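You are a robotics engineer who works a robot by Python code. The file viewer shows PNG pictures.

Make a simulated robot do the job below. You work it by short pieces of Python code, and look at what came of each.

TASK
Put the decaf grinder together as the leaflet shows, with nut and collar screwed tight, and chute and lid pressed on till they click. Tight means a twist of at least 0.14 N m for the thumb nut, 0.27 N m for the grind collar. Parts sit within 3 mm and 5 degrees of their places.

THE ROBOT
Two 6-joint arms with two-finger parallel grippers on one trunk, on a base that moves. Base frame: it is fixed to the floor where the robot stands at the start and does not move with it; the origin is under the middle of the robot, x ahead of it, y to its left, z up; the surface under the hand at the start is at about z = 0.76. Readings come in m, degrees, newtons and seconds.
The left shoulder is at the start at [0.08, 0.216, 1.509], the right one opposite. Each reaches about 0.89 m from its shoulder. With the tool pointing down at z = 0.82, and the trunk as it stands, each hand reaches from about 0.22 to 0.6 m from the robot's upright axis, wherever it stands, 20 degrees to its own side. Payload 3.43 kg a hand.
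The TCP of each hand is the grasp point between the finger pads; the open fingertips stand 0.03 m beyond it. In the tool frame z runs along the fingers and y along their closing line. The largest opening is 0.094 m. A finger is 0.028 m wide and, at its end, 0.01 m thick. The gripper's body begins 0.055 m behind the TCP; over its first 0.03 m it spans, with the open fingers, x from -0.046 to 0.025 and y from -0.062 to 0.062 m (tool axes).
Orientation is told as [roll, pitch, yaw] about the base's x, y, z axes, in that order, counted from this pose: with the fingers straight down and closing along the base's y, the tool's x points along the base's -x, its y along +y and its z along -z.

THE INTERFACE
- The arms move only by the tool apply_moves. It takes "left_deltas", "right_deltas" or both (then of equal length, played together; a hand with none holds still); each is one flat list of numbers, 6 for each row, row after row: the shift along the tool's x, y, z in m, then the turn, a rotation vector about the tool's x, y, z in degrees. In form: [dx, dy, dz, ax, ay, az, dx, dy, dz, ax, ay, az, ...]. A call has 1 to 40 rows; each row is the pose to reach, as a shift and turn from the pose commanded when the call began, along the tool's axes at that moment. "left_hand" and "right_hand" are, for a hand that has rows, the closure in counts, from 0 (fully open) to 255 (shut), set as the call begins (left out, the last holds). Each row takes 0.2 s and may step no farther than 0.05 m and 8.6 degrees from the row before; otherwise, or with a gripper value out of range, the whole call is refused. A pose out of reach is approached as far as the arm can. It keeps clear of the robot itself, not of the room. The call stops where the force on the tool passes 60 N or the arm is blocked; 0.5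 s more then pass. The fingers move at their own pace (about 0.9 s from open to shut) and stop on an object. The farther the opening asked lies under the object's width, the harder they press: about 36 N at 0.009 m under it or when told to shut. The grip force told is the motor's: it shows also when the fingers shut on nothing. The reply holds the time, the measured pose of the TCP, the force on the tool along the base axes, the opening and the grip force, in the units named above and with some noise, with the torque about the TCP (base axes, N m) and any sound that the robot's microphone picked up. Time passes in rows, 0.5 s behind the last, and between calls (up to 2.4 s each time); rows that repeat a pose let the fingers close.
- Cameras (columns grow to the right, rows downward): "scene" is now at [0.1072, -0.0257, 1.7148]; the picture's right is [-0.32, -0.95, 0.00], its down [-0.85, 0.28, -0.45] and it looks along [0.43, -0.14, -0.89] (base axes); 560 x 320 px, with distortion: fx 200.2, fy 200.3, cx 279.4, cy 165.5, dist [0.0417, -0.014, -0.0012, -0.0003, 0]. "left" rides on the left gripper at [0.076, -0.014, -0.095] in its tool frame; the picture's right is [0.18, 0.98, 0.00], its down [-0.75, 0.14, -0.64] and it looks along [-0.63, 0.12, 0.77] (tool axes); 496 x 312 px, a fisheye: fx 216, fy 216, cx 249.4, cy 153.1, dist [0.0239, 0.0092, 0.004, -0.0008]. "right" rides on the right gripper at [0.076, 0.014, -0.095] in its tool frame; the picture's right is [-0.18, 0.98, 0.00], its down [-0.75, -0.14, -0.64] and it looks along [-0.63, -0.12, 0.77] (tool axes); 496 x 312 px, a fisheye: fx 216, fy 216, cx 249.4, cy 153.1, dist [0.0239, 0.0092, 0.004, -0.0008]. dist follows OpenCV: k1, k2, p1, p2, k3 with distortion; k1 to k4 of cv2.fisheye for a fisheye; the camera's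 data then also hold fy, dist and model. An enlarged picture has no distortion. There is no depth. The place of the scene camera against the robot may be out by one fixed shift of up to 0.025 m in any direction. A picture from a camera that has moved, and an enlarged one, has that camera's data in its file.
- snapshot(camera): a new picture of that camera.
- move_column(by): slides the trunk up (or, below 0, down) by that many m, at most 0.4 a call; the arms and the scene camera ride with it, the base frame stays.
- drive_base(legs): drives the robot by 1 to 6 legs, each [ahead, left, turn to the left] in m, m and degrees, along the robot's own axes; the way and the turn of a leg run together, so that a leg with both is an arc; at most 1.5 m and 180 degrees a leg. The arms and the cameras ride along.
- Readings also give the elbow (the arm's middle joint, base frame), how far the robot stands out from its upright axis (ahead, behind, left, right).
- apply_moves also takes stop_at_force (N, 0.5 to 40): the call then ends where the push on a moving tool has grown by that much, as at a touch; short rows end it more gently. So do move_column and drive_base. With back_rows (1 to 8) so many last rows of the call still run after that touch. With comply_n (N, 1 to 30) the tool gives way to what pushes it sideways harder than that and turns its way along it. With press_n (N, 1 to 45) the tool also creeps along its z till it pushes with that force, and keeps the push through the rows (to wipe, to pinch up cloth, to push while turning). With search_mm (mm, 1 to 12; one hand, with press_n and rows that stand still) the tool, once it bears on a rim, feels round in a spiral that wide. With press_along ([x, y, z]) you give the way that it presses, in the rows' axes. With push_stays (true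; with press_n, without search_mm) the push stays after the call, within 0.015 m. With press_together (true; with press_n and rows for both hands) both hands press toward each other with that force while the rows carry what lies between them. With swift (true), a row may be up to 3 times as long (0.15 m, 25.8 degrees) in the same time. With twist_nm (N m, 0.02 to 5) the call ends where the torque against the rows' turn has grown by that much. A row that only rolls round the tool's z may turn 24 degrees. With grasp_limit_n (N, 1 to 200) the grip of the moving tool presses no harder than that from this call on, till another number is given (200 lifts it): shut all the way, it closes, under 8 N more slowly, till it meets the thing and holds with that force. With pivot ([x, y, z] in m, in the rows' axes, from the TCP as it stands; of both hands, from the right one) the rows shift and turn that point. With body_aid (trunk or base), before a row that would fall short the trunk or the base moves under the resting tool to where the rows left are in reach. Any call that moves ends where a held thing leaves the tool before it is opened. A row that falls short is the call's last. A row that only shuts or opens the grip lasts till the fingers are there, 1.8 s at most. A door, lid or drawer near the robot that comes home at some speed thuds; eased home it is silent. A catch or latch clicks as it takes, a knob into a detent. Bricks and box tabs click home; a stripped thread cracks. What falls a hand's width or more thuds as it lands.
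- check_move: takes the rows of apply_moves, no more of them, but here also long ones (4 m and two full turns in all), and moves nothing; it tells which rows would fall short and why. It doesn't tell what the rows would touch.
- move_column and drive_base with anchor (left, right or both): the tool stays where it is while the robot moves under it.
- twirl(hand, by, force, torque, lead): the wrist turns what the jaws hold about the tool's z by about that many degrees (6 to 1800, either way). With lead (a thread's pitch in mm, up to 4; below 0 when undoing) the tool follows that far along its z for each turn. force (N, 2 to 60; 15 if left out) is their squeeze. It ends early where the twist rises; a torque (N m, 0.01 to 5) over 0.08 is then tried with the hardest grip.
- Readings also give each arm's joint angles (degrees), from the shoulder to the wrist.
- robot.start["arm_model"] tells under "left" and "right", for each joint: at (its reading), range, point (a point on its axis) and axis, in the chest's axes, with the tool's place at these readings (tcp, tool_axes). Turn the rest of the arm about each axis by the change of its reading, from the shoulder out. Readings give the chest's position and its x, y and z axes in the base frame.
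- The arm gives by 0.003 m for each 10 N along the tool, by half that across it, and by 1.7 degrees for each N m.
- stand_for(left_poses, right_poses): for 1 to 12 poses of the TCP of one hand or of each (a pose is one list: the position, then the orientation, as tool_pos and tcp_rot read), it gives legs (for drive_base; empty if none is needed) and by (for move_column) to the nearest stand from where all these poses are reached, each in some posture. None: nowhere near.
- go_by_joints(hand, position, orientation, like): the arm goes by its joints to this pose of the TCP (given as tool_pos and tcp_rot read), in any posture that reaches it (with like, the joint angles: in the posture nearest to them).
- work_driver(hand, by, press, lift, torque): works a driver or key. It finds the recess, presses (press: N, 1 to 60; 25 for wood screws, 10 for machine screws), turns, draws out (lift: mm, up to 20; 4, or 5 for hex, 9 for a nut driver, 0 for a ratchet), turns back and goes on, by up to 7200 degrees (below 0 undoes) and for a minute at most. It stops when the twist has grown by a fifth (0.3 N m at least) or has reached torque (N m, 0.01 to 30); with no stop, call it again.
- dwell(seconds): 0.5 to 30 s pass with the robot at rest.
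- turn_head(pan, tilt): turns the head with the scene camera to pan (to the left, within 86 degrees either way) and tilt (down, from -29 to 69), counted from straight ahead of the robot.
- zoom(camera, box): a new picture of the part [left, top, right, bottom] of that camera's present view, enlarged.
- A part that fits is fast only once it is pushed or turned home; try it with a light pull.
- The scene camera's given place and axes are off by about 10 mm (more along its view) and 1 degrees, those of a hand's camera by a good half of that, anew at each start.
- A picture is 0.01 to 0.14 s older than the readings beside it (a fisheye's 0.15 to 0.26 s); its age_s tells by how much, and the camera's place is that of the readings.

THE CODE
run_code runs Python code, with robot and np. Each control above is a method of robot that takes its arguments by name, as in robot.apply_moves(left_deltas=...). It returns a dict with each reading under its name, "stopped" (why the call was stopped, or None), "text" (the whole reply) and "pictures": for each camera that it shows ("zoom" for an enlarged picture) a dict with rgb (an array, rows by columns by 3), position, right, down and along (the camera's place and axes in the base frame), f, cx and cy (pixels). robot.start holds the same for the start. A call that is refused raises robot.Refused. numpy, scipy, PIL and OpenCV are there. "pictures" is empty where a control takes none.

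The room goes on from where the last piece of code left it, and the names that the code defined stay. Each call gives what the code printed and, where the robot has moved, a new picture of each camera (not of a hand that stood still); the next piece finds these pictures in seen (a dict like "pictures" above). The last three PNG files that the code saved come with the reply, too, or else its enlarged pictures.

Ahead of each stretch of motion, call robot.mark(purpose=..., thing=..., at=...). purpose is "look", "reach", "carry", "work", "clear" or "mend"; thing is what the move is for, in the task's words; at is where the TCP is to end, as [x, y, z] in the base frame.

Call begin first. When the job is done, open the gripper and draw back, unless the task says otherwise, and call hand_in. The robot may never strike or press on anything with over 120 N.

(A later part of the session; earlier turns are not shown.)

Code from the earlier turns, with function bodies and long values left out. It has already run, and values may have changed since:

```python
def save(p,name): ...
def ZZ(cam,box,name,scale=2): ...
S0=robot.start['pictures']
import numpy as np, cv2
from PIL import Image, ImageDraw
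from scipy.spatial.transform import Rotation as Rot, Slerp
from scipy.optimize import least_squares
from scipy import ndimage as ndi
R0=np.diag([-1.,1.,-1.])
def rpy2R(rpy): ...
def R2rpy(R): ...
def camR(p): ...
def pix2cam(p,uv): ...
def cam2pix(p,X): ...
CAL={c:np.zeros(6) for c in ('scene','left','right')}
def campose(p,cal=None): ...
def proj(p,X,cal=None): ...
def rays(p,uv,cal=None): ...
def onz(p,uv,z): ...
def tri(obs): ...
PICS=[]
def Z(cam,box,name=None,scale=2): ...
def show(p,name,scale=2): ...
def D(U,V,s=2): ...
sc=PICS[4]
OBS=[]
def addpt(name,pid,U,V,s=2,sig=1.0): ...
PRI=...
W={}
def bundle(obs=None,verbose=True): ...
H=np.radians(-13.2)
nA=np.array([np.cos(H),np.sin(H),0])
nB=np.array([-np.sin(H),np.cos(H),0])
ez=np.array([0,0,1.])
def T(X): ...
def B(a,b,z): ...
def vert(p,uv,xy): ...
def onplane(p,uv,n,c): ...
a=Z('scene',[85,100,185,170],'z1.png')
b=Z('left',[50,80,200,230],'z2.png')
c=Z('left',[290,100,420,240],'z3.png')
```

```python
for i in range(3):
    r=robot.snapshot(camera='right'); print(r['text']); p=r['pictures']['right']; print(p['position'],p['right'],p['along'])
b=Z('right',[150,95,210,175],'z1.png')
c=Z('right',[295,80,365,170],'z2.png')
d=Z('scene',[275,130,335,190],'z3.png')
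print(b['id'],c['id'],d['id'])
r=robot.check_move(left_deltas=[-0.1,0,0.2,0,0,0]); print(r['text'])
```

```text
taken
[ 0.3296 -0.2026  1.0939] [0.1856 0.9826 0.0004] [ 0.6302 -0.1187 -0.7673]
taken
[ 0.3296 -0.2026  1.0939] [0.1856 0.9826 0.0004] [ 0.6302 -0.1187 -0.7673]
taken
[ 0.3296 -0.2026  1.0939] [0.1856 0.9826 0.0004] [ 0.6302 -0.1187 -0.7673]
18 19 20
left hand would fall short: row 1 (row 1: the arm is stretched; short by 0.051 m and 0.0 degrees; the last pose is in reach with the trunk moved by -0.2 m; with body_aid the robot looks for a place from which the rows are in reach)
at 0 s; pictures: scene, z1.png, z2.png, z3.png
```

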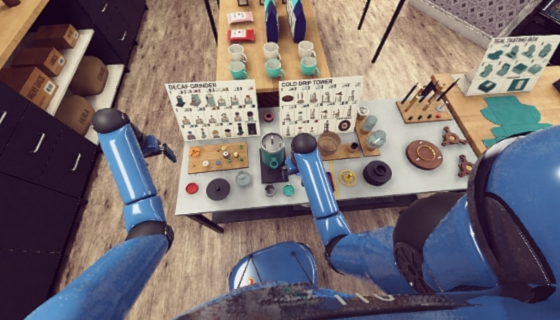

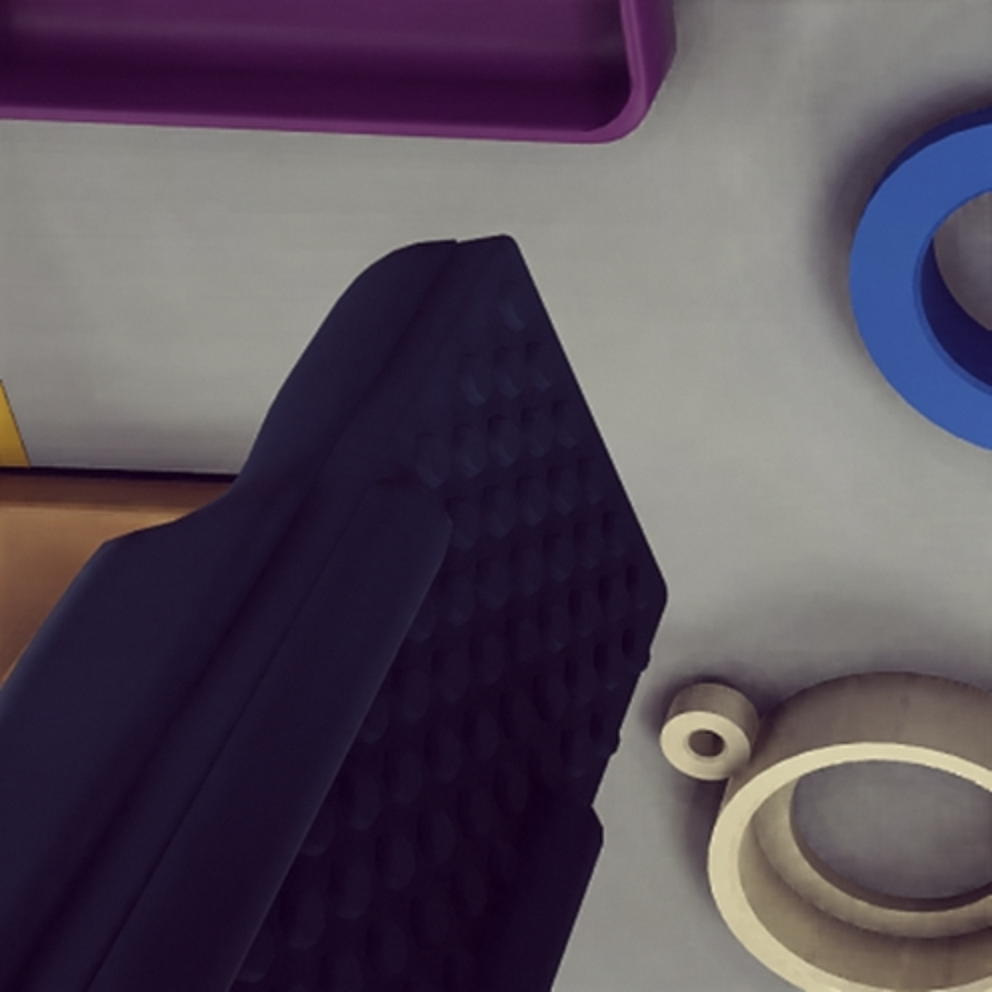

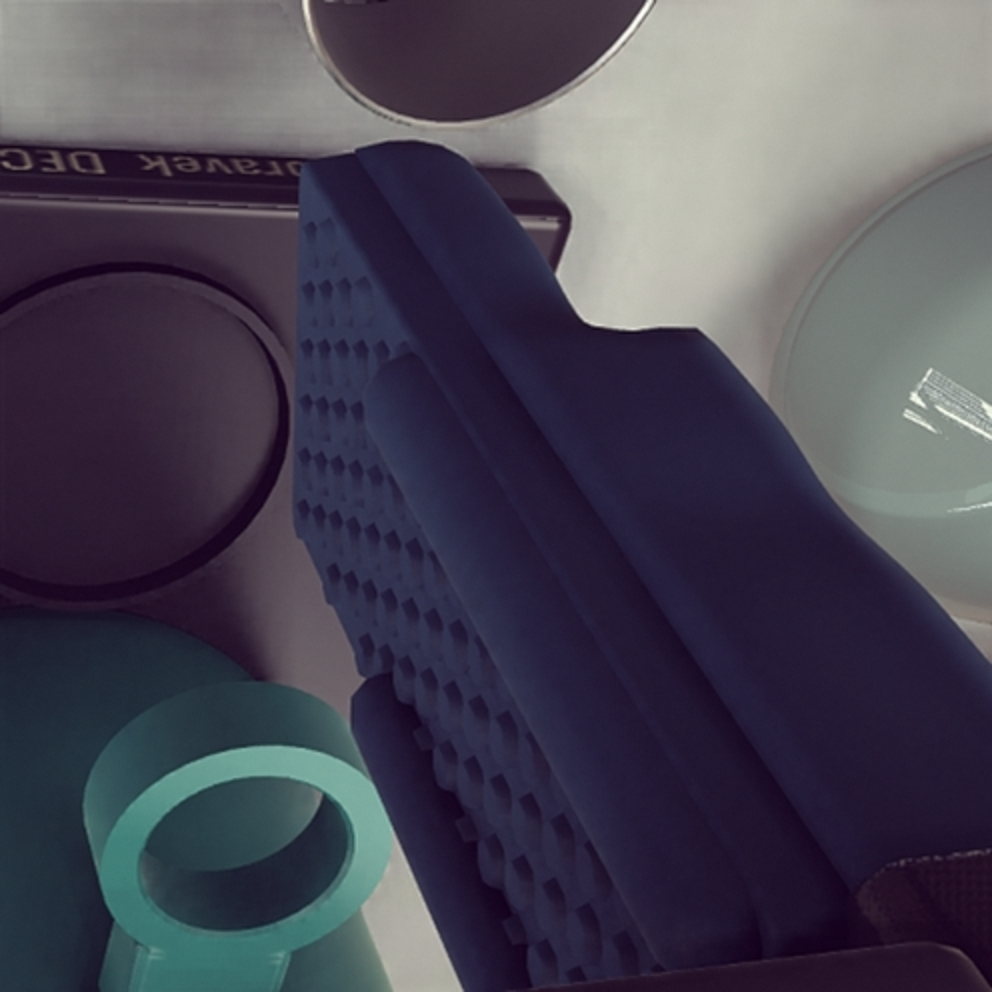

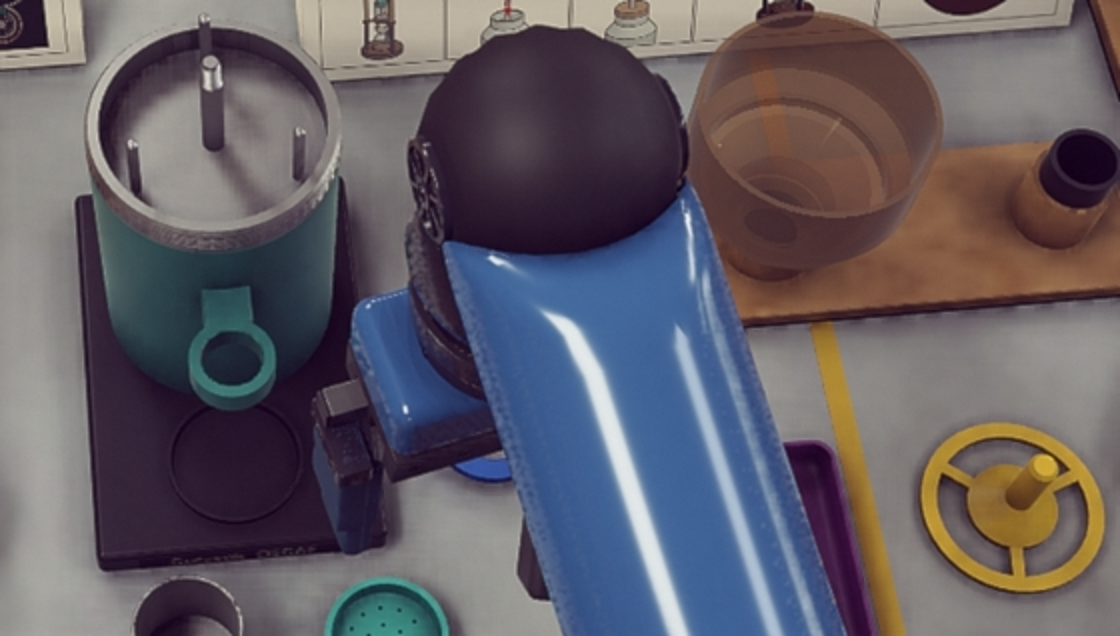

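```python
lib3=r'''
def mkM(sg):
    al=np.array([-0.6305,-sg*0.11875,0.76705]); al/=np.linalg.norm(al)
    ri=np.array([-sg*0.11875,0.6305,0]); ri/=np.linalg.norm(ri)
    return np.stack([ri,np.cross(al,ri),al],1)
MNT={'right':(np.array([0.076,0.0143,-0.0945]),mkM(1)),'left':(np.array([0.076,-0.0143,-0.0945]),mkM(-1))}
def toolof(p):
    m,M=MNT[p['cam']]; R=camR(p)@M.T; return np.array(p['position'])-R@m,R
def intool(p):
    q=dict(p); m,M=MNT[p['cam']]; q['position']=m; q['right'],q['down'],q['along']=M.T; return q
AM=robot.start['arm_model']; JI=[0,1,3,4,5,6]
def fk(h,q):
    a=AM[h]; R=np.eye(3); t=np.zeros(3); P=[]
    for i in range(7):
        pt=np.array(a['point'][i]); P.append(R@pt+t)
        if i==2: continue
        ax=np.array(a['axis'][i]); Q=Rot.from_rotvec(ax/np.linalg.norm(ax)*np.radians(q[i]-a['at'][i])).as_matrix()
        t=t+R@(pt-Q@pt); R=R@Q
    return R@np.array(a['tcp'])+t, R@np.array(a['tool_axes']).T, np.array(P)
def ik(h,p,R,chest,q0):
    cp,cR=chest; pl=cR.T@(np.array(p)-cp); Rl=cR.T@R; rg=np.array(AM[h]['range'])[JI]
    def f(x):
        q=np.zeros(7); q[JI]=x; a,b,_=fk(h,q); return np.r_[(a-pl)*1000,np.degrees(Rot.from_matrix(b@Rl.T).as_rotvec())*3]
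    s=least_squares(f,np.clip(np.array(q0,float)[JI],rg[:,0]+.1,rg[:,1]-.1),bounds=(rg[:,0],rg[:,1]),xtol=1e-6,ftol=1e-6)
    q=np.zeros(7); q[JI]=s.x; return q,np.linalg.norm(s.fun)
def Rz(d): return Rot.from_euler('z',d,degrees=True).as_matrix()
HD=np.degrees(H)
def ori(yaw,tilt=0,roll=0):
    # yaw from the table's normal; tilt: fingers lean ahead about the closing line
    return Rz(HD+yaw)@Rot.from_euler('y',-tilt,degrees=True).as_matrix()@Rot.from_euler('x',roll,degrees=True).as_matrix()@R0
def chest_at(a,b,hd,z): return B(a,b,z),Rz(HD+hd)
'''
exec(lib3)
print(MNT)
for h in('left','right'):
    p,R=toolof(S0[h]); print(p,R2rpy(R),robot.start[h+'_tool_pos'])
FING=[(17,217,186,1,1),(17,123,375,-1,1),(16,840,221,1,-1),(16,852,395,-1,-1),(18,513,236,1,-1),(18,668,597,-1,-1),(19,301,162,1,1),(19,294,536,-1,1)]
zero={c:np.zeros(6) for c in CAL}
for pid,U,V,sx,sy in FING:
    q=intool(PICS[pid]); o,d=rays(q,D(U,V),zero); d=d[0]; t=(0.03-o[2])/d[2]; print(q['cam'],sx,sy,o+t*d, end=' ')
    o,d=rays(q,D(U,V)); d=d[0]; t=(0.03-o[2])/d[2]; print(o+t*d)
print(ori(0,30)[:,2]@nA)
# housing size from scene
for pid,h,pts in [(20,'right',[(355,305),(400,450),(388,480),(315,400),(335,475),(345,550)]),(15,'left',[(700,318),(757,462),(790,490),(830,397),(845,475),(905,570)])]:
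    tp,tR=toolof(S0[h])
    for zz in (-0.1,-0.085,-0.055,0.03):
        print(h,zz,[np.round(tR.T@(onz(PICS[pid],D(*uv),tp[2]-zz)-tp),3)[:2].tolist() for uv in pts])
```

```text
{'right': (array([ 0.076 ,  0.0143, -0.0945]), array([[-0.1851, -0.7538, -0.6305],
       [ 0.9827, -0.142 , -0.1188],
       [ 0.    , -0.6416,  0.7671]])), 'left': (array([ 0.076 , -0.0143, -0.0945]), array([[ 0.1851, -0.7538, -0.6305],
       [ 0.9827,  0.142 ,  0.1188],
       [ 0.    , -0.6416,  0.7671]]))}
[0.5747 0.264  1.0863] [ 0.0027 -0.0234  0.005 ] [0.5742, 0.2629, 1.0857]
[ 0.4056 -0.2169  0.9994] [ 0.0277  0.0171 -0.0305] [0.4056, -0.2176, 1.0002]
left 1 1 [0.0126 0.0527 0.03  ] [0.0131 0.0499 0.03  ]
left -1 1 [-0.0186  0.0527  0.03  ] [-0.0159  0.0497  0.03  ]
left 1 -1 [ 0.0125 -0.0556  0.03  ] [ 0.0138 -0.0508  0.03  ]
left -1 -1 [-0.0183 -0.0557  0.03  ] [-0.0148 -0.051   0.03  ]
right 1 -1 [ 0.0179 -0.0445  0.03  ] [ 0.0167 -0.0467  0.03  ]
right -1 -1 [-0.0081 -0.045   0.03  ] [-0.0109 -0.0473  0.03  ]
right 1 1 [0.0172 0.0452 0.03  ] [0.0162 0.0484 0.03  ]
right -1 1 [-0.0103  0.0452  0.03  ] [-0.0131  0.0485  0.03  ]
0.49999999999999994
right -0.1 [[-0.018, 0.049], [0.037, 0.053], [0.045, 0.06], [0.011, 0.073], [0.038, 0.075], [0.064, 0.081]]
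right -0.085 [[-0.026, 0.045], [0.03, 0.05], [0.039, 0.057], [0.004, 0.07], [0.032, 0.073], [0.058, 0.078]]
right -0.055 [[-0.041, 0.039], [0.018, 0.043], [0.027, 0.051], [-0.01, 0.065], [0.019, 0.067], [0.047, 0.073]]
right 0.03 [[-0.084, 0.02], [-0.018, 0.025], [-0.008, 0.034], [-0.049, 0.049], [-0.016, 0.052], [0.015, 0.059]]
left -0.1 [[-0.019, -0.04], [0.047, -0.054], [0.062, -0.064], [0.029, -0.08], [0.062, -0.082], [0.104, -0.097]]
left -0.085 [[-0.033, -0.032], [0.035, -0.048], [0.05, -0.058], [0.016, -0.073], [0.05, -0.076], [0.094, -0.091]]
left -0.055 [[-0.06, -0.018], [0.012, -0.034], [0.028, -0.044], [-0.008, -0.061], [0.027, -0.064], [0.074, -0.08]]
left 0.03 [[-0.138, 0.023], [-0.055, 0.005], [-0.037, -0.007], [-0.078, -0.027], [-0.037, -0.029], [0.016, -0.048]]
at 0 s; pictures: none, as the robot has not moved
```

```python
G=(0.633,-0.031)
def test(a,b,hd,zs,poses):
    out=[]
    for h,n,(pa,pb,pz),yaw,tilt in poses:
        q,e=ik(h,B(pa,pb,pz),ori(yaw,tilt),chest_at(a,b,hd,zs),[0,20,0,60,0,-80,0])
        out.append(f"{h[0]}:{n}:{'ok' if e<0.5 else round(e)}(e{q[3]:.0f},w{q[5]:.0f})")
    return ' '.join(out)
P=[('left','boot',(0.49,0.382,0.79),10,55),('left','bootP',(0.525,-0.025,0.815),-20,55),('left','imp',(0.71,0.384,0.815),0,0),('left','s1',(0.714,0.136,0.82),0,0),('left','brass',(0.715,0.225,0.805),0,0),
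('left','Ghi',(*G,1.03),-30,0),('left','Glo',(*G,0.95),-30,0),('right','cup',(0.435,-0.01,0.815),20,45),('right','chute',(0.652,-0.468,0.85),0,0),('right','chuteP',(0.542,-0.031,0.99),0,0),('right','carr',(0.667,-0.185,0.80),0,0),('right','Ghi',(*G,1.04),20,0)]
for st in [(0.14,0.03,0,1.45),(0.14,0.07,0,1.43),(0.13,0.08,0,1.42),(0.14,0.05,0,1.44),(0.15,0.0,0,1.46)]:
    print(st,test(*st,P))
```

```text
(0.14, 0.03, 0, 1.45) l:boot:ok(e82,w-30) l:bootP:ok(e77,w-33) l:imp:ok(e38,w-70) l:s1:ok(e42,w-72) l:brass:ok(e41,w-70) l:Ghi:ok(e88,w-114) l:Glo:ok(e77,w-101) r:cup:ok(e96,w-39) r:chute:ok(e49,w-79) r:chuteP:2(e113,w-115) r:carr:ok(e58,w-76) r:Ghi:16(e104,w-115)
(0.14, 0.07, 0, 1.43) l:boot:ok(e89,w-20) l:bootP:ok(e77,w-39) l:imp:ok(e51,w-78) l:s1:ok(e45,w-76) l:brass:ok(e48,w-75) l:Ghi:ok(e84,w-114) l:Glo:ok(e74,w-102) r:cup:ok(e103,w-33) r:chute:ok(e45,w-79) r:chuteP:13(e119,w-115) r:carr:ok(e63,w-80) r:Ghi:29(e110,w-115)
(0.13, 0.08, 0, 1.42) l:boot:ok(e92,w-16) l:bootP:ok(e78,w-40) l:imp:ok(e51,w-79) l:s1:ok(e43,w-76) l:brass:ok(e46,w-76) l:Ghi:ok(e81,w-114) l:Glo:ok(e71,w-102) r:cup:ok(e105,w-31) r:chute:ok(e41,w-78) r:chuteP:18(e120,w-115) r:carr:ok(e63,w-81) r:Ghi:33(e110,w-115)
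(0.14, 0.05, 0, 1.44) l:boot:ok(e86,w-26) l:bootP:ok(e77,w-36) l:imp:ok(e45,w-74) l:s1:ok(e44,w-74) l:brass:ok(e45,w-73) l:Ghi:ok(e86,w-114) l:Glo:ok(e76,w-101) r:cup:ok(e99,w-36) r:chute:ok(e47,w-79) r:chuteP:8(e116,w-115) r:carr:ok(e61,w-78) r:Ghi:23(e107,w-115)
(0.15, 0.0, 0, 1.46) l:boot:ok(e78,w-38) l:bootP:ok(e78,w-30) l:imp:ok(e33,w-67) l:s1:ok(e45,w-73) l:brass:ok(e42,w-69) l:Ghi:ok(e93,w-114) l:Glo:ok(e82,w-101) r:cup:ok(e91,w-44) r:chute:ok(e55,w-80) r:chuteP:ok(e111,w-114) r:carr:ok(e58,w-75) r:Ghi:11(e102,w-115)
at 0 s; pictures: none, as the robot has not moved
```

```python
lib4=r'''
ST={'r':robot.start}; CUR=dict(S0); LOG=[]
def took(r,quiet=False):
    ST['r']=r; LOG.append({k:v for k,v in r.items() if k!='pictures'})
    for k,p in r.get('pictures',{}).items(): p['cam']=k; CUR[k]=p
    if not quiet:
        ex=[l for l in r['text'].split('\n') if not any(l.startswith(s) for s in ('t:','left_','right_','trunk travel','robot x','stands out','chest','head pan'))]
        print('t',r['t'],'stopped',r['stopped'],'|',' ; '.join(ex))
    return r
def snap(h):
    p=robot.snapshot(camera=h)['pictures'][h]; p['cam']=h; CUR[h]=p; return p
def pose(h): return toolof(snap(h))
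def yt(R):
    # yaw (table), tilt, roll
    e=Rot.from_matrix(Rz(-HD)@R@R0).as_euler('xyz',degrees=True); return np.array([e[2],-e[1],e[0]])
def tell(h):
    r=ST['r']; p,R=pose(h)
    print(h,'T',T(p),'ytr',np.round(yt(R),2),'F',T(np.array(r[h+'_contact_force'])).round(1),'M',r[h+'_ft_torque'],'w',r[h+'_grip_width'],'g',r[h+'_gripper_force'],'q',r[h+'_joint angles'])
    return p,R
def chest():
    r=ST['r']; return np.array(r['chest position']),np.array(r['chest axes']).T
def dense(start,wps,blend=0.04):
    P=[np.array(start[0])]+[np.array(w[0]) for w in wps]; Rs=[start[1]]+[w[1] for w in wps]
    n=len(P)-1; sl=Slerp(np.arange(n+1),Rot.from_matrix(np.array(Rs)))
    def lin(u):
        i=min(int(u),n-1); return P[i]+(u-i)*(P[i+1]-P[i])
    L=[max(np.linalg.norm(P[i+1]-P[i]),1e-6) for i in range(n)]
    pts=[];us=[]; u0=0
    for i in range(1,n+1):
        bl=wps[i-1][2] if len(wps[i-1])>2 else blend
        if i<n: fa=min(0.5 if i>1 else 0.95,bl/L[i-1]); fb=min(0.5 if i<n-1 else 0.95,bl/L[i])
        else: fa=fb=0
        for u in np.linspace(u0,i-fa,40): pts.append(lin(u)); us.append(u)
        if i<n:
            A,Bq,C=lin(i-fa),P[i],lin(i+fb)
            for t in np.linspace(0,1,30)[1:-1]:
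                pts.append((1-t)**2*A+2*t*(1-t)*Bq+t*t*C); us.append((1-t)**2*(i-fa)+2*t*(1-t)*i+t*t*(i+fb))
            u0=i+fb
    return np.array(pts),np.clip(np.array(us),0,n),sl
def path(start,wps,v=0.04,w=7.0,blend=0.04,n=None):
    pts,us,sl=dense(start,wps,blend); Q=sl(us)
    ds=np.maximum(np.linalg.norm(np.diff(pts,axis=0),axis=1)/v,np.degrees((Q[1:]*Q[:-1].inv()).magnitude())/w)+1e-9
    s=np.r_[0,np.cumsum(ds)]; S=s[-1]
    N=max(2,int(np.ceil(S+1.5))) if n is None else n
    wt=np.minimum(1,np.minimum((np.arange(N)+0.8)/2.0,(N-np.arange(N)-0.4)/2.2)); c=np.cumsum(wt)/wt.sum()*S
    return [(np.array([np.interp(x,s,pts[:,k]) for k in range(3)]),sl(float(np.interp(x,s,us))).as_matrix()) for x in c]
def rows(start,poses):
    p0,Ra=start
    return [float(x) for p,R in poses for x in np.r_[Ra.T@(p-p0),np.degrees(Rot.from_matrix(Ra.T@R).as_rotvec())]]
def cnt(w): return int(round(np.clip(255*(1-w/0.0942),0,255)))
def ikcheck(h,poses):
    q=np.array(ST['r'][h+'_joint angles']); worst=0; Q=[]
    for p,R in poses:
        q,e=ik(h,p,R,chest(),q); worst=max(worst,e); Q.append(q)
    return worst,np.array(Q)
def go(left=None,right=None,lw=None,rw=None,v=0.04,w=7.0,blend=0.04,dry=False,hold=0,**kw):
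    A={}; st={}; 
    for h,wps in(('left',left),('right',right)):
        if wps: st[h]=pose(h); A[h]=path(st[h],wps,v,w,blend)
    N=max(len(a) for a in A.values())
    for h,wps in(('left',left),('right',right)):
        if wps and len(A[h])<N: A[h]=path(st[h],wps,v,w,blend,n=N)
    args={}
    for h in A:
        e,Q=ikcheck(h,A[h])
        if dry or e>1: print(h,'rows',N,'ik worst',round(e,1),'qmin',Q.min(0).round(),'qmax',Q.max(0).round())
        args[h+'_deltas']=rows(st[h],A[h]+[A[h][-1]]*hold)
    ck=robot.check_move(**args)['text']
    if dry or 'short' in ck: print(ck)
    if dry: return A
    if 'would fall short' in ck and not kw.pop('anyway',False): raise RuntimeError('not moved')
    kw.pop('anyway',None)
    if lw is not None: args['left_hand']=cnt(lw)
    if rw is not None: args['right_hand']=cnt(rw)
    r=took(robot.apply_moves(**args,**kw))
    for h in A: tell(h)
    return r
def grip(h,wd,n=1,**kw):
    r=took(robot.apply_moves(**{h+'_deltas':[0.]*6*n,h+'_hand':cnt(wd)},**kw)); tell(h); return r
def mark(purpose,thing,at): robot.mark(purpose=purpose,thing=thing,at=[round(float(x),4) for x in at])
'''
exec(lib4)
# pictures from the start pose for later calibration
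a=Z('scene',[176,170,240,206]); b=Z('right',[300,40,352,92]); c=Z('left',[215,15,272,72]); d=Z('right',[255,85,330,150]); e=Z('right',[185,90,250,185]); f_=Z('left',[165,70,235,155])
print([x['id'] for x in (a,b,c,d,e,f_)])
mark('reach','cup boot and cup',B(0.70,0.275,1.086))
r=took(robot.drive_base(legs=[[0.125,-0.005,-13.2]])); print(r['text'])
tell('left');tell('right')
```

```text
[21, 22, 23, 24, 25, 26]
t 2.0 stopped None | 
t: 2.0
left_tool_pos: [0.74, 0.1088, 1.0861]
left_tcp_rot: [0.0, -0.1, -13.1]
left_contact_force: [0.2, 0.6, -0.1]
left_ft_torque: [-0.02, 0.01, 0.0]
left_grip_width: 0.0941
left_gripper_force: 0.1
left_joint angles: [5.5, 25.7, 0.0, 87.7, 0.0, -113.4, -5.5]
left_elbow: [0.4362, 0.147, 1.1973]
right_tool_pos: [0.4674, -0.321, 1.0005]
right_tcp_rot: [0.0, 0.0, -13.1]
right_contact_force: [-0.1, -0.1, -0.2]
right_ft_torque: [0.0, -0.04, -0.01]
right_grip_width: 0.0942
right_gripper_force: 0.0
right_joint angles: [0.4, -3.9, 0.0, 111.5, 0.0, -107.6, -0.4]
right_elbow: [0.1633, -0.2505, 1.1446]
trunk travel left (down, up): [-0.84, 0.0]
robot x, y, heading: [0.121, -0.0205, -13.1]
stands out: [0.618, 0.401, 0.335, 0.347]
chest position: [0.121, -0.0178, 1.5092]
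chest axes: [[0.9738, -0.2275, 0.0019], [0.2275, 0.9738, -0.0008], [-0.0016, 0.0012, 1.0]]
head pan, tilt: [-18.5, 63.1]
left T [0.6959 0.2745 1.0861] ytr [-0.03  0.08 -0.02] F [ 0.1  0.6 -0.1] M [-0.02, 0.01, 0.0] w 0.0941 g 0.1 q [5.5, 25.7, 0.0, 87.7, 0.0, -113.4, -5.5]
right T [ 0.5291 -0.2057  1.0017] ytr [ 0.18  0.06 -0.06] F [-0.1 -0.1 -0.2] M [0.0, -0.04, -0.01] w 0.0942 g 0.0 q [0.4, -3.9, 0.0, 111.5, 0.0, -107.6, -0.4]
at 2 s; pictures: scene, right, left, 048_zoom.png, 049_zoom.png, 050_zoom.png
```

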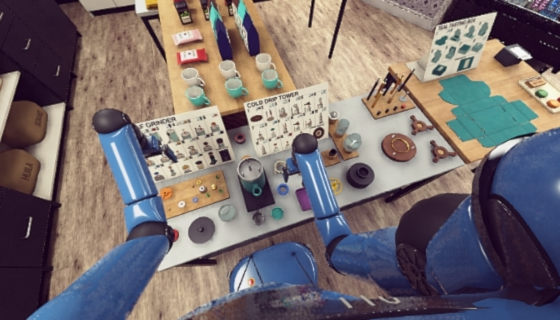

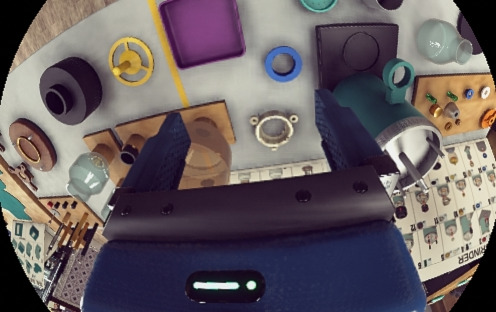

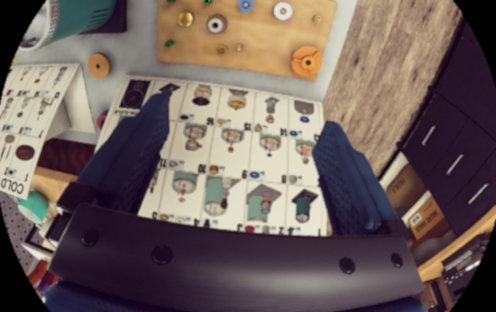

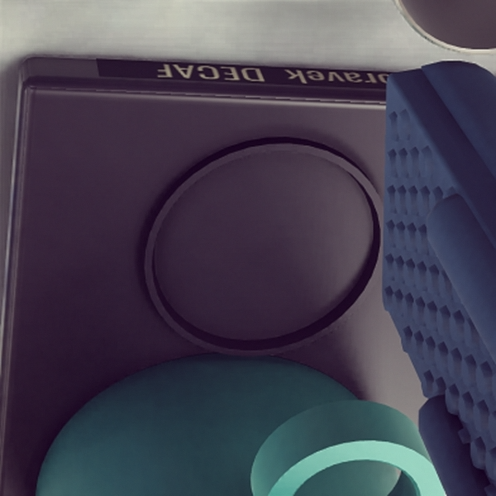

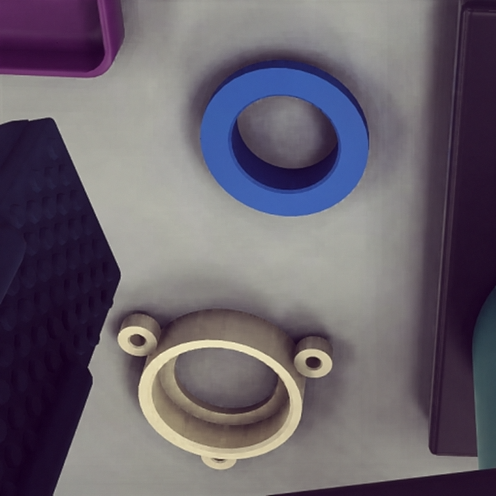

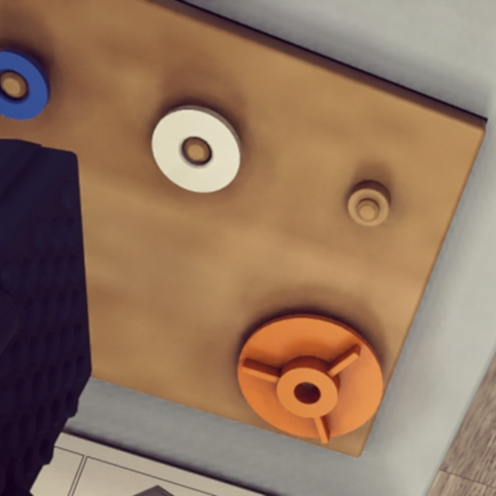

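```python
for h in ('left','right','scene'):
    print(h,r['pictures'][h]['position'],seen[h]['position'],snap(h)['position'],r['pictures'][h]['along'],seen[h]['along'],CUR[h]['along'])
a=Z('left',[155,0,255,70],'z1.png'); b=Z('left',[235,0,340,85],'z2.png'); c=Z('right',[360,105,460,205],'z3.png')
print(a['id'],b['id'],c['id'])
```

```text
Traceback (most recent call last):
  File "code19", line 3, in <module>
    print(h,r['pictures'][h]['position'],seen[h]['position'],snap(h)['position'],r['pictures'][h]['along'],seen[h]['along'],CUR[h]['along'])
            ~~~~~~~~~~~~~^^^
KeyError: 'left'
at 2 s; pictures: none, as the robot has not moved
```

```python
for h in ('left','right','scene'):
    print(h,CUR[h]['position'],seen[h]['position'],snap(h)['position'],seen[h]['along'],CUR[h]['along'])
a=Z('left',[155,0,255,70],'z1.png'); b=Z('left',[235,0,340,85],'z2.png'); c=Z('right',[360,105,460,205],'z3.png')
print(a['id'],b['id'],c['id'])
```

```text
left [0.6628 0.1119 1.1805] [0.6628 0.1119 1.1805] [0.6628 0.1119 1.1805] [ 0.6419 -0.0292 -0.7662] [ 0.6419 -0.0292 -0.7662]
right [ 0.3972 -0.2899  1.0961] [ 0.3972 -0.2899  1.0961] [ 0.3972 -0.2899  1.0961] [ 0.5882 -0.2587 -0.7662] [ 0.5882 -0.2587 -0.7662]
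scene [ 0.1072 -0.0257  1.7148] [ 0.2179 -0.066   1.715 ] [ 0.2179 -0.066   1.715 ] [ 0.3858 -0.2383 -0.8913] [ 0.3858 -0.2383 -0.8913]
27 28 29
at 2 s; pictures: z1.png, z2.png, z3.png
```

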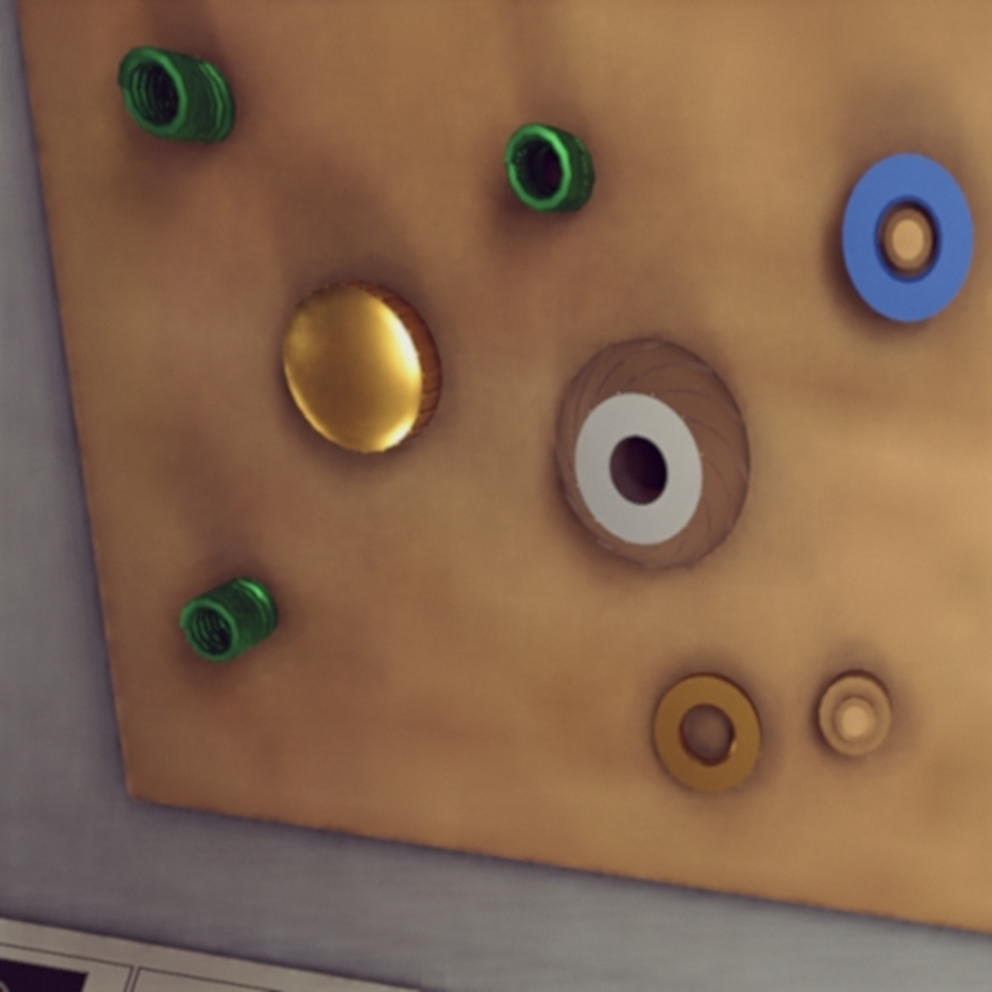

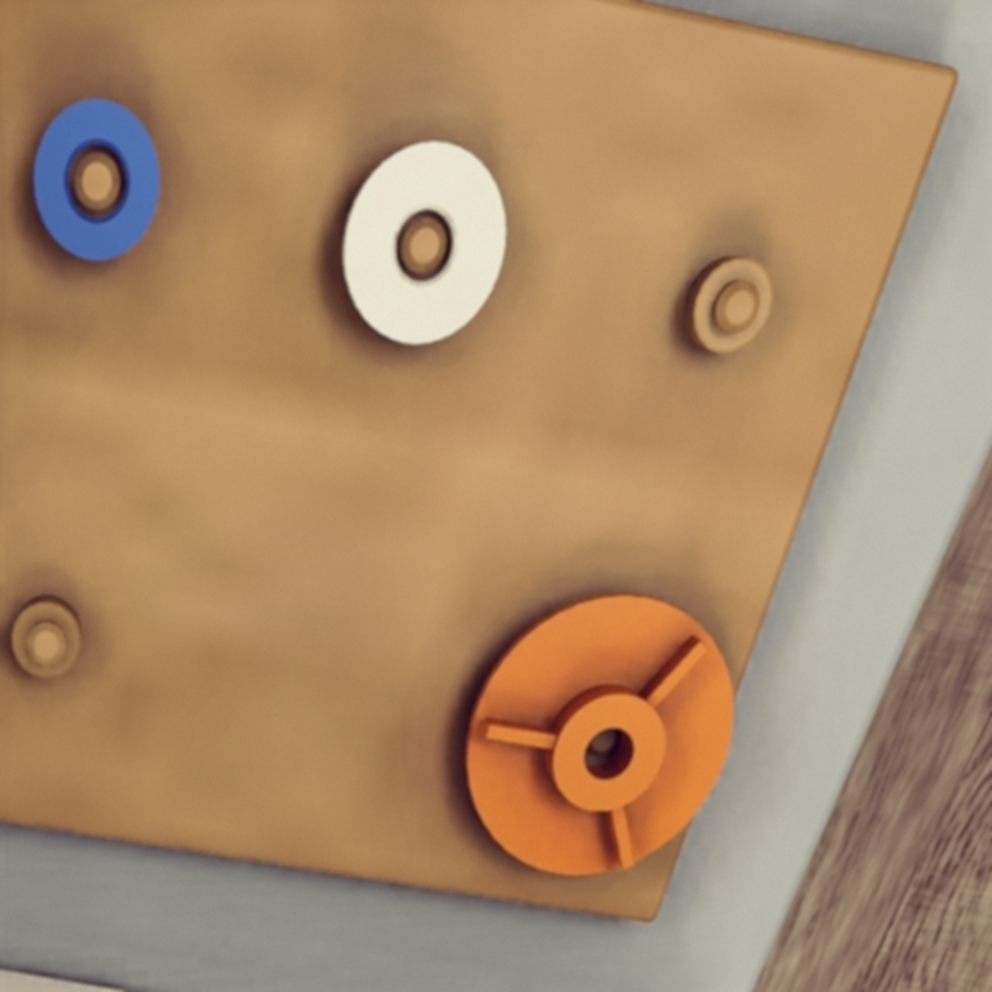

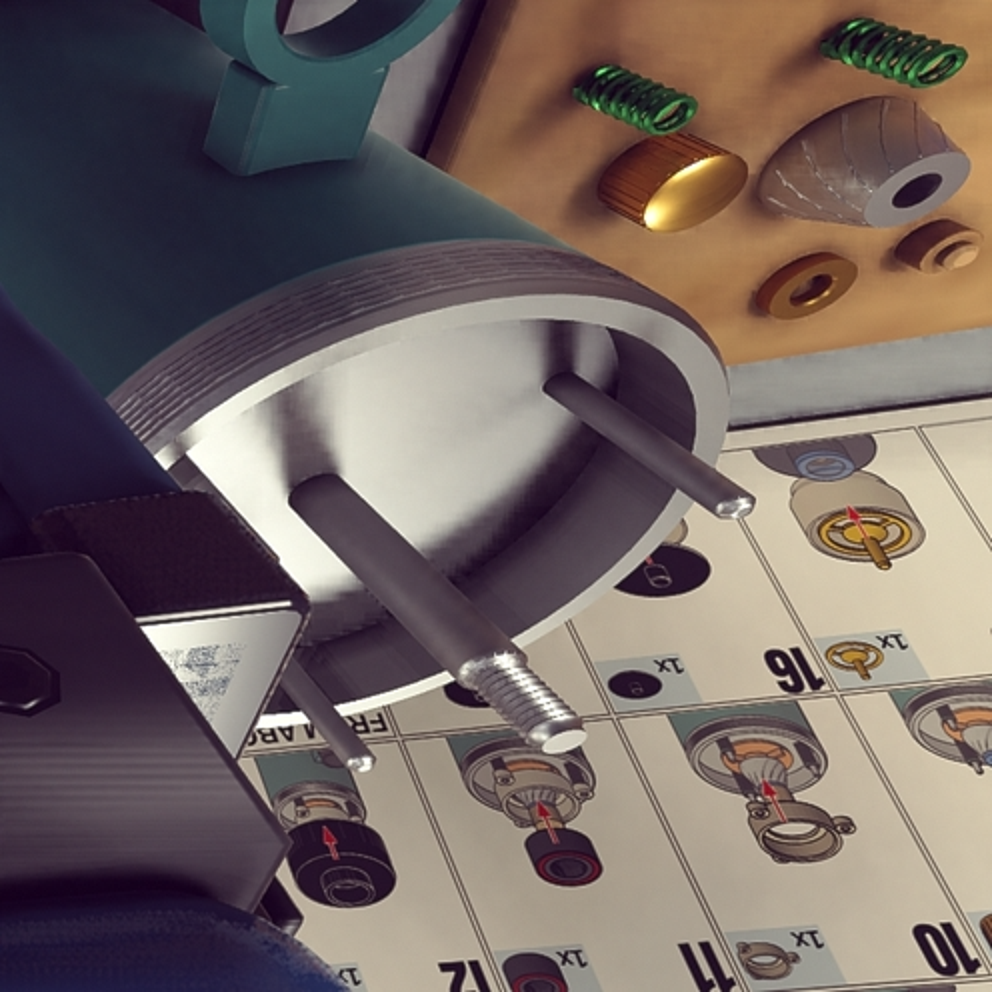

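```python
lib5=r'''
from scipy.sparse import lil_matrix
def circ3(C,r,n=72,th=None):
    th=np.linspace(0,2*np.pi,n,endpoint=False) if th is None else th
    return np.array(C[:3])+r*np.stack([np.cos(th),np.sin(th),0*th],1)
STN={}
def stkey(p): return (p['cam'],)+tuple(np.round(p['position'],4))+tuple(np.round(p['along'],4))
def campose(p,cal=None):
    c=(cal or CAL)[p['cam']]+(STN.get(stkey(p),0) if cal is None else 0); R=camR(p)
    return np.array(p['position'])+R@c[:3], R@Rot.from_rotvec(c[3:]).as_matrix()
def samp(img,xy):
    return np.stack([ndi.map_coordinates(img[...,k],[xy[...,1],xy[...,0]],order=1,mode='nearest') for k in range(3)],-1)
def edgefit(p,E,sr=10,ss=0.06,mask=None,sm=1.0,band=2.5):
    img=ndi.gaussian_filter(np.sqrt(p['rgb'].astype(float)/255)*255,(sm,sm,0)); Hh,Ww=img.shape[:2]
    Tn=np.roll(E,-1,0)-np.roll(E,1,0); N=np.c_[Tn[:,1],-Tn[:,0]]; N/=np.linalg.norm(N,axis=1,keepdims=True); c=E.mean(0)
    if ((E-c)*N).sum()<0: N=-N
    ok=(E[:,0]>3)&(E[:,0]<Ww-4)&(E[:,1]>3)&(E[:,1]<Hh-4)
    if mask is not None: ok&=mask
    if ok.sum()<10: return None
    gx=ndi.sobel(img,1)/1.0; gy=ndi.sobel(img,0)/1.0
    gx=np.gradient(img,axis=1); gy=np.gradient(img,axis=0)
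    best=(-1,)
    dd=np.arange(-sr,sr+.1,1.0); DX,DY=np.meshgrid(dd,dd); rad=np.linalg.norm(E-c,axis=1).mean()
    for s in (np.arange(-ss,ss+1e-9,min(1.0/rad,ss)) if ss>0 else [0]):
        Q=(c+(E[ok]-c)*(1+s))[None]+np.stack([DX.ravel(),DY.ravel()],1)[:,None]
        xi=np.clip(np.round(Q[...,0]).astype(int),0,Ww-1); yi=np.clip(np.round(Q[...,1]).astype(int),0,Hh-1)
        g=gx[yi,xi]*N[ok,0][None,:,None]+gy[yi,xi]*N[ok,1][None,:,None]
        sc=np.sqrt(np.linalg.norm(g,axis=2)).mean(1); i=sc.argmax()
        if sc[i]>best[0]: best=(sc[i],s,DX.ravel()[i],DY.ravel()[i])
    Q=c+(E-c)*(1+best[1])+best[2:]
    th=np.linspace(0,2*np.pi,len(E),endpoint=False); Bs=np.c_[N,np.ones(len(E)),np.cos(2*th),np.sin(2*th)]
    for it in range(3):
        t=np.arange(-band,band+.01,0.25); X=Q[:,None]+t[None,:,None]*N[:,None]
        g=np.linalg.norm(samp(img,X+0.5*N[:,None])-samp(img,X-0.5*N[:,None]),axis=2)
        g=ndi.gaussian_filter1d(g,2,axis=1,mode='nearest'); i=g.argmax(1); off=t[i]; gm=g.max(1)
        good=ok&(i>0)&(i<len(t)-1)&(gm>max(1.0,0.2*np.median(gm[ok])))
        if good.sum()<8: return None
        pts=Q+off[:,None]*N
        s=least_squares(lambda x:np.r_[Bs[good]@x-off[good],x[3:]*0.7],np.zeros(5),loss='cauchy',f_scale=0.4)
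        res=Bs@s.x-off; Q=Q+(Bs@s.x)[:,None]*N
    good&=np.abs(res)<max(0.7,0.004*rad)
    return pts[good],Q,good.sum()/len(E)
CIR={}   # name -> [x,y,z,r]
TIE={}   # name -> name with the same xy
VIS=[]
def addc(name,pid,at=None,sr=10,ss=0.05,arc=None,keep=True,sm=1.0,band=2.5):
    p=PICS[pid]; C=CIR[name]; E=proj(p,circ3(C,C[3]))
    if at is not None: E=E-E.mean(0)+D(*at)
    m=None
    if arc is not None:
        an=np.degrees(np.arctan2(-(E-E.mean(0))[:,1],(E-E.mean(0))[:,0])); m=((an-arc[0])%360)<=((arc[1]-arc[0])%360)
    f=edgefit(p,E,sr,ss,m,sm,band)
    if f is None: print('no fit',name,pid); return
    pts,Q,fr=f; VIS.append((name,p,pts,Q,fr))
    OBS[:]=[o for o in OBS if not(o['name']==name and o['pic'] is p)]
    if keep: OBS.append(dict(pic=p,kind='c',name=name,uv=pts[np.linspace(0,len(pts)-1,min(len(pts),20)).round().astype(int)],sig=1.0))
    return pts
def montage(name='m.png',sz=186,cols=6):
    n=len(VIS); 
    if not n: return
    M=Image.new('RGB',(min(n,cols)*sz,((n+cols-1)//cols)*sz))
    for i,(nm,p,pts,Q,fr) in enumerate(VIS):
        c=(Q.max(0)+Q.min(0))/2; hw=(Q.max(0)-Q.min(0)).max()*0.62+3; k=sz/(2*hw)
        im=Image.fromarray(p['rgb'].astype(np.uint8)).transform((sz,sz),Image.AFFINE,(1/k,0,c[0]-hw+.5,0,1/k,c[1]-hw+.5),Image.BICUBIC)
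        d=ImageDraw.Draw(im)
        for q in (pts-c+hw)*k: d.rectangle([q[0]-.6,q[1]-.6,q[0]+.6,q[1]+.6],fill=(255,255,0))
        d.text((2,1),f"{nm} {p['id']} {fr:.2f}",fill=(255,255,255),stroke_width=1,stroke_fill=(0,0,0)); M.paste(im,((i%cols)*sz,(i//cols)*sz))
    M.save(name); VIS.clear()
FG=np.array([0.014,0.001,0.03]); FGP=(FG.copy(),np.array([0.0004,0.0008,0.0004]))
FOBS=[]
def addf(pid,U,V,sx,sy,wd): FOBS.append((PICS[pid],D(U,V),sx,sy,wd))
SSIG=np.array([.0005]*3+[.001]*3); ZPRI={}; RPRI={}
def bundle(verbose=True,only=None):
    global FG
    idx={};x0=[]
    def add(k,v): idx[k]=np.arange(len(x0),len(x0)+len(v)); x0.extend(v)
    for c in CAL: add(c,CAL[c])
    add('FG',FG)
    for o in OBS:
        k=stkey(o['pic'])
        if k not in idx: add(k,STN.get(k,np.zeros(6)))
        n=o['name']
        if n not in idx:
            if o['kind']=='pt':
                if n not in W: W[n]=tri([(q['pic'],q['uv']) for q in OBS if q['name']==n])[0]
                add(n,W[n])
            else: add(n,CIR[n])
    x0=np.array(x0); blocks=[]
    for o in OBS:
        p=o['pic']; R=camR(p); pos=np.array(p['position']); dc=pix2cam(p,o['uv']); ii=np.r_[idx[p['cam']],idx[stkey(p)],idx[o['name']]]
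        if o['kind']=='pt':
            s=max(o['sig']/p['f'],0.0004*o['sig'])
            def f(x,R=R,pos=pos,dc=dc,s=s):
                c=x[:6]+x[6:12]; v=((x[12:15]-pos)@R-c[:3])@cv2.Rodrigues(c[3:])[0]; return (v/np.linalg.norm(v)-dc[0])/s
        else:
            s=max(1.0/p['f'],0.0006)*o['sig']
            def f(x,R=R,pos=pos,dc=dc,s=s):
                c=x[:6]+x[6:12]; oo=pos+R@c[:3]; d=dc@(R@cv2.Rodrigues(c[3:])[0]).T; t=(x[14]-oo[2])/d[:,2]
                v=oo[:2]+d[:,:2]*t[:,None]-x[12:14]; rr=np.hypot(v[:,0],v[:,1]); er=v/rr[:,None]
                dr=(d[:,:2]*er).sum(1); k=np.abs(d[:,2])/np.hypot(dr,d[:,2])
                return (rr-x[15])*k/np.abs(t)/s
        blocks.append((ii,f,o))
    for p,uv,sx,sy,wd in FOBS:
        m,M=MNT[p['cam']]; dc=pix2cam(p,uv)[0]
        def f(x,m=m,M=M,dc=dc,sx=sx,sy=sy,wd=wd):
            X=np.array([sx*x[6],sy*(wd/2+x[7]),x[8]]); v=((X-m)@M-x[:3])@cv2.Rodrigues(x[3:6].copy())[0]; return (v/np.linalg.norm(v)-dc)/0.0015
        blocks.append((np.r_[idx[p['cam']],idx['FG']],f,'fing'))
    for c in CAL: blocks.append((idx[c],lambda x,c=c:x/(PRI[c]*(1 if c=='scene' else 1.6)),None))
    blocks.append((idx['FG'],lambda x:(x-FGP[0])/FGP[1],None))
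    for k in idx:
        if isinstance(k,tuple): blocks.append((idx[k],lambda x:x/SSIG,None))
        elif k in CIR or k in W: blocks.append((idx[k],lambda x,a=x0[idx[k]].copy():(x-a)/0.02,None))
    for a,b in TIE.items():
        if a in idx and b in idx: blocks.append((np.r_[idx[a][:2],idx[b][:2]],lambda x:(x[:2]-x[2:])/0.0001,None))
    for a,(z,s) in ZPRI.items():
        if a in idx: blocks.append((idx[a][2:3],lambda x,z=z,s=s:(x-z)/s,None))
    for a,(z,s) in RPRI.items():
        if a in idx: blocks.append((idx[a][3:4],lambda x,z=z,s=s:(x-z)/s,None))
    x=x0.copy()
    for it in range(10):
        A=np.zeros((len(x),len(x))); g=np.zeros(len(x))
        for ii,f,o in blocks:
            xx=x[ii]; r=f(xx); J=np.empty((len(r),len(ii)))
            for j in range(len(ii)):
                if isinstance(o,dict) and 6<=j<12: J[:,j]=J[:,j-6]; continue
                x2=xx.copy(); x2[j]+=1e-7; J[:,j]=(f(x2)-r)/1e-7
            w=np.ones(len(r)) if o is None else 1/np.sqrt(1+(r/1.5)**2)
            A[np.ix_(ii,ii)]+=J.T@(J*w[:,None]); g[ii]+=J.T@(w*r)
        dx=-np.linalg.solve(A,g); x+=dx
        if np.abs(dx).max()<1e-5: break
    sd=np.sqrt(np.diag(np.linalg.inv(A)))
    for k,ii in idx.items():
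        if isinstance(k,tuple): STN[k]=x[ii]
        elif k in CAL: CAL[k]=x[ii]
        elif k=='FG': FG=x[ii]
        elif len(ii)==4: CIR[k]=x[ii]
        else: W[k]=x[ii]
    res={}
    for ii,f,o in blocks:
        if o=='fing': res.setdefault('fing',[]).append(round(float(np.linalg.norm(f(x[ii]))),1))
        elif o: res.setdefault(o['name'],[]).append(f"{o['pic']['id']}:{np.sqrt(np.mean(f(x[ii])**2)):.1f}")
    if verbose:
        for c in CAL: print(c,(CAL[c][:3]*1000).round(1),np.degrees(CAL[c][3:]).round(2),'sd',(sd[idx[c]][:3]*1000).round(1),np.degrees(sd[idx[c]][3:]).round(2))
        if only is None: print('FG',FG,res.get('fing'))
        S=np.array([STN[k] for k in idx if isinstance(k,tuple)]); print('station rms',(S[:,:3].std()*1000).round(2),np.degrees(S[:,3:].std()).round(3))
    for k,ii in idx.items():
        if (k in CIR or k in W) and ((verbose and only is None) or (only and k in only)):
            print(k,T(x[ii][:3]),('d %.4f'%(2*x[ii][3]) if len(ii)==4 else ''),'sd',(sd[ii][:3]*1000).round(1),' '.join(res[k][-9:]))
'''
exec(lib5)
for pid,U,V,sx,sy in FING: addf(pid,U,V,sx,sy,0.0942)
for n,l in {'nut':[(27,352,367),(29,695,190)],'cone':[(27,638,469),(29,916,190)],'blue':[(27,907,238),(28,97,180)],'white':[(28,424,243)],'imp':[(28,609,752)],
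  's1':[(27,209,630)],'s2':[(27,152,92),(29,672,115)],'s3':[(27,538,168),(29,937,66)],'bBR':[(27,128,797)],
  'shaft':[(6,540,80),(29,563,740)],'postL':[(6,463,159),(29,735,507)],'postB':[(6,534,38),(29,361,763)],'shaftfoot':[(6,542,156),(29,316,492)],'brass':[(27,707,733),(0,396,248),(29,812,283)]}.items():
    for (pid,U,V) in l: addpt(n,pid,U,V,sig=1.0)
bundle()
a=Z('right',[310,15,420,110],'z1.png'); b=Z('left',[10,0,130,100],'z2.png'); c=Z('scene',[232,150,292,230],'z3.png')
print(a['id'],b['id'],c['id'])
```

```text
scene [  4.1 -10.2   1. ] [-0.06  0.63 -0.54] sd [6.2 4.8 3.7] [0.31 0.36 0.16]
left [ 2.1 -3.2 13.9] [ 0.34 -0.12  0.02] sd [0.7 0.8 1.6] [0.31 0.26 0.11]
right [ 1.   4.3 -7.9] [-0.29 -0.   -0.51] sd [0.6 1.  1.9] [0.34 0.19 0.12]
FG [0.014  0.0013 0.03  ] [0.6, 0.3, 0.7, 1.2, 1.1, 0.5, 1.2, 4.2]
station rms 0.13 0.013
nut [0.6683 0.1627 0.7932]  sd [1.8 1.1 2.2] 0:0.5 2:0.2 27:0.3 29:0.3
cone [0.6732 0.2156 0.8005]  sd [1.8 1.1 2.2] 0:0.3 2:0.2 27:0.1 29:0.3
blue [0.6322 0.2579 0.7869]  sd [1.8 1.2 2.1] 0:0.2 2:0.3 27:0.1 28:0.1
s1 [0.7137 0.1372 0.8024]  sd [1.8 1.1 2.3] 0:0.2 2:0.2 27:0.1
s2 [0.6362 0.1346 0.802 ]  sd [1.7 1.1 2.1] 0:0.0 2:0.2 27:0.2 29:0.2
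s3 [0.6342 0.1965 0.8018]  sd [1.7 1.1 2.1] 0:0.2 2:0.4 27:0.1 29:0.3
bBR [0.7561 0.1081 0.776 ]  sd [2.1 1.3 2.6] 0:0.1 2:0.2 27:0.2
pFL [0.5014 0.0365 0.78  ]  sd [2.2 1.4 3.9] 6:0.1 8:0.3
pFR [ 0.503  -0.1002  0.7803]  sd [2.2 1.1 4.2] 6:0.2 8:0.1 10:0.2
pBL [0.7005 0.0375 0.7811]  sd [3.  1.6 4.3] 6:0.2 8:0.6
pring [ 0.5432 -0.0318  0.7865]  sd [2.2 1.  3.4] 6:0.2 8:0.2 10:0.1
holder [ 0.5447 -0.0309  0.8931]  sd [2.5 0.8 3. ] 6:0.2 7:0.0
cuptop [ 0.4496 -0.0031  0.8148]  sd [1.8 1.2 3.1] 8:0.1 10:0.1 4:0.4
tabFL [0.3821 0.4486 0.7573]  sd [2.4 2.7 5.5] 9:0.1 11:0.0 5:0.2
flasktop [0.5232 0.1264 0.8475]  sd [1.9 1.4 3.2] 6:0.0 8:0.0
white [0.6299 0.3195 0.7867]  sd [1.8 1.3 2.5] 1:0.1 11:0.3 5:0.2 28:0.1
imp [0.7063 0.3833 0.7967]  sd [2.  1.7 3.1] 1:0.3 11:0.1 28:0.2
boot [0.5047 0.3809 0.7747]  sd [2.8 2.2 6.1] 4:0.3 11:0.1 5:0.2
knob [0.4902 0.2521 0.7873]  sd [2.4 2.  4.6] 4:0.5 11:0.2 5:0.5
sieve [ 0.4524 -0.0945  0.7752]  sd [ 4.   1.1 13. ] 4:0.3 10:0.1
leafBR [0.7984 0.0317 0.7627]  sd [4.1 2.  5.5] 6:0.1 11:0.5
leafBL [0.7844 0.4461 0.7776]  sd [ 9.8  2.9 10.9] 4:0.6 11:0.5
shaft [ 0.6315 -0.0295  0.9914]  sd [2.2 1.2 2. ] 6:0.0 29:0.0
postL [0.6116 0.0059 0.9647]  sd [1.9 1.3 2. ] 6:0.1 29:0.0
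postB [ 0.6724 -0.0295  0.9665]  sd [2.3 1.1 2.2] 6:0.3 29:0.2
shaftfoot [ 0.633  -0.0293  0.9297]  sd [2.2 1.1 2.3] 6:0.1 29:0.1
brass [0.719  0.2305 0.7819]  sd [2.  1.3 2.5] 27:0.1 0:0.2 29:0.5
30 31 32
at 2 s; pictures: z1.png, z2.png, z3.png
```

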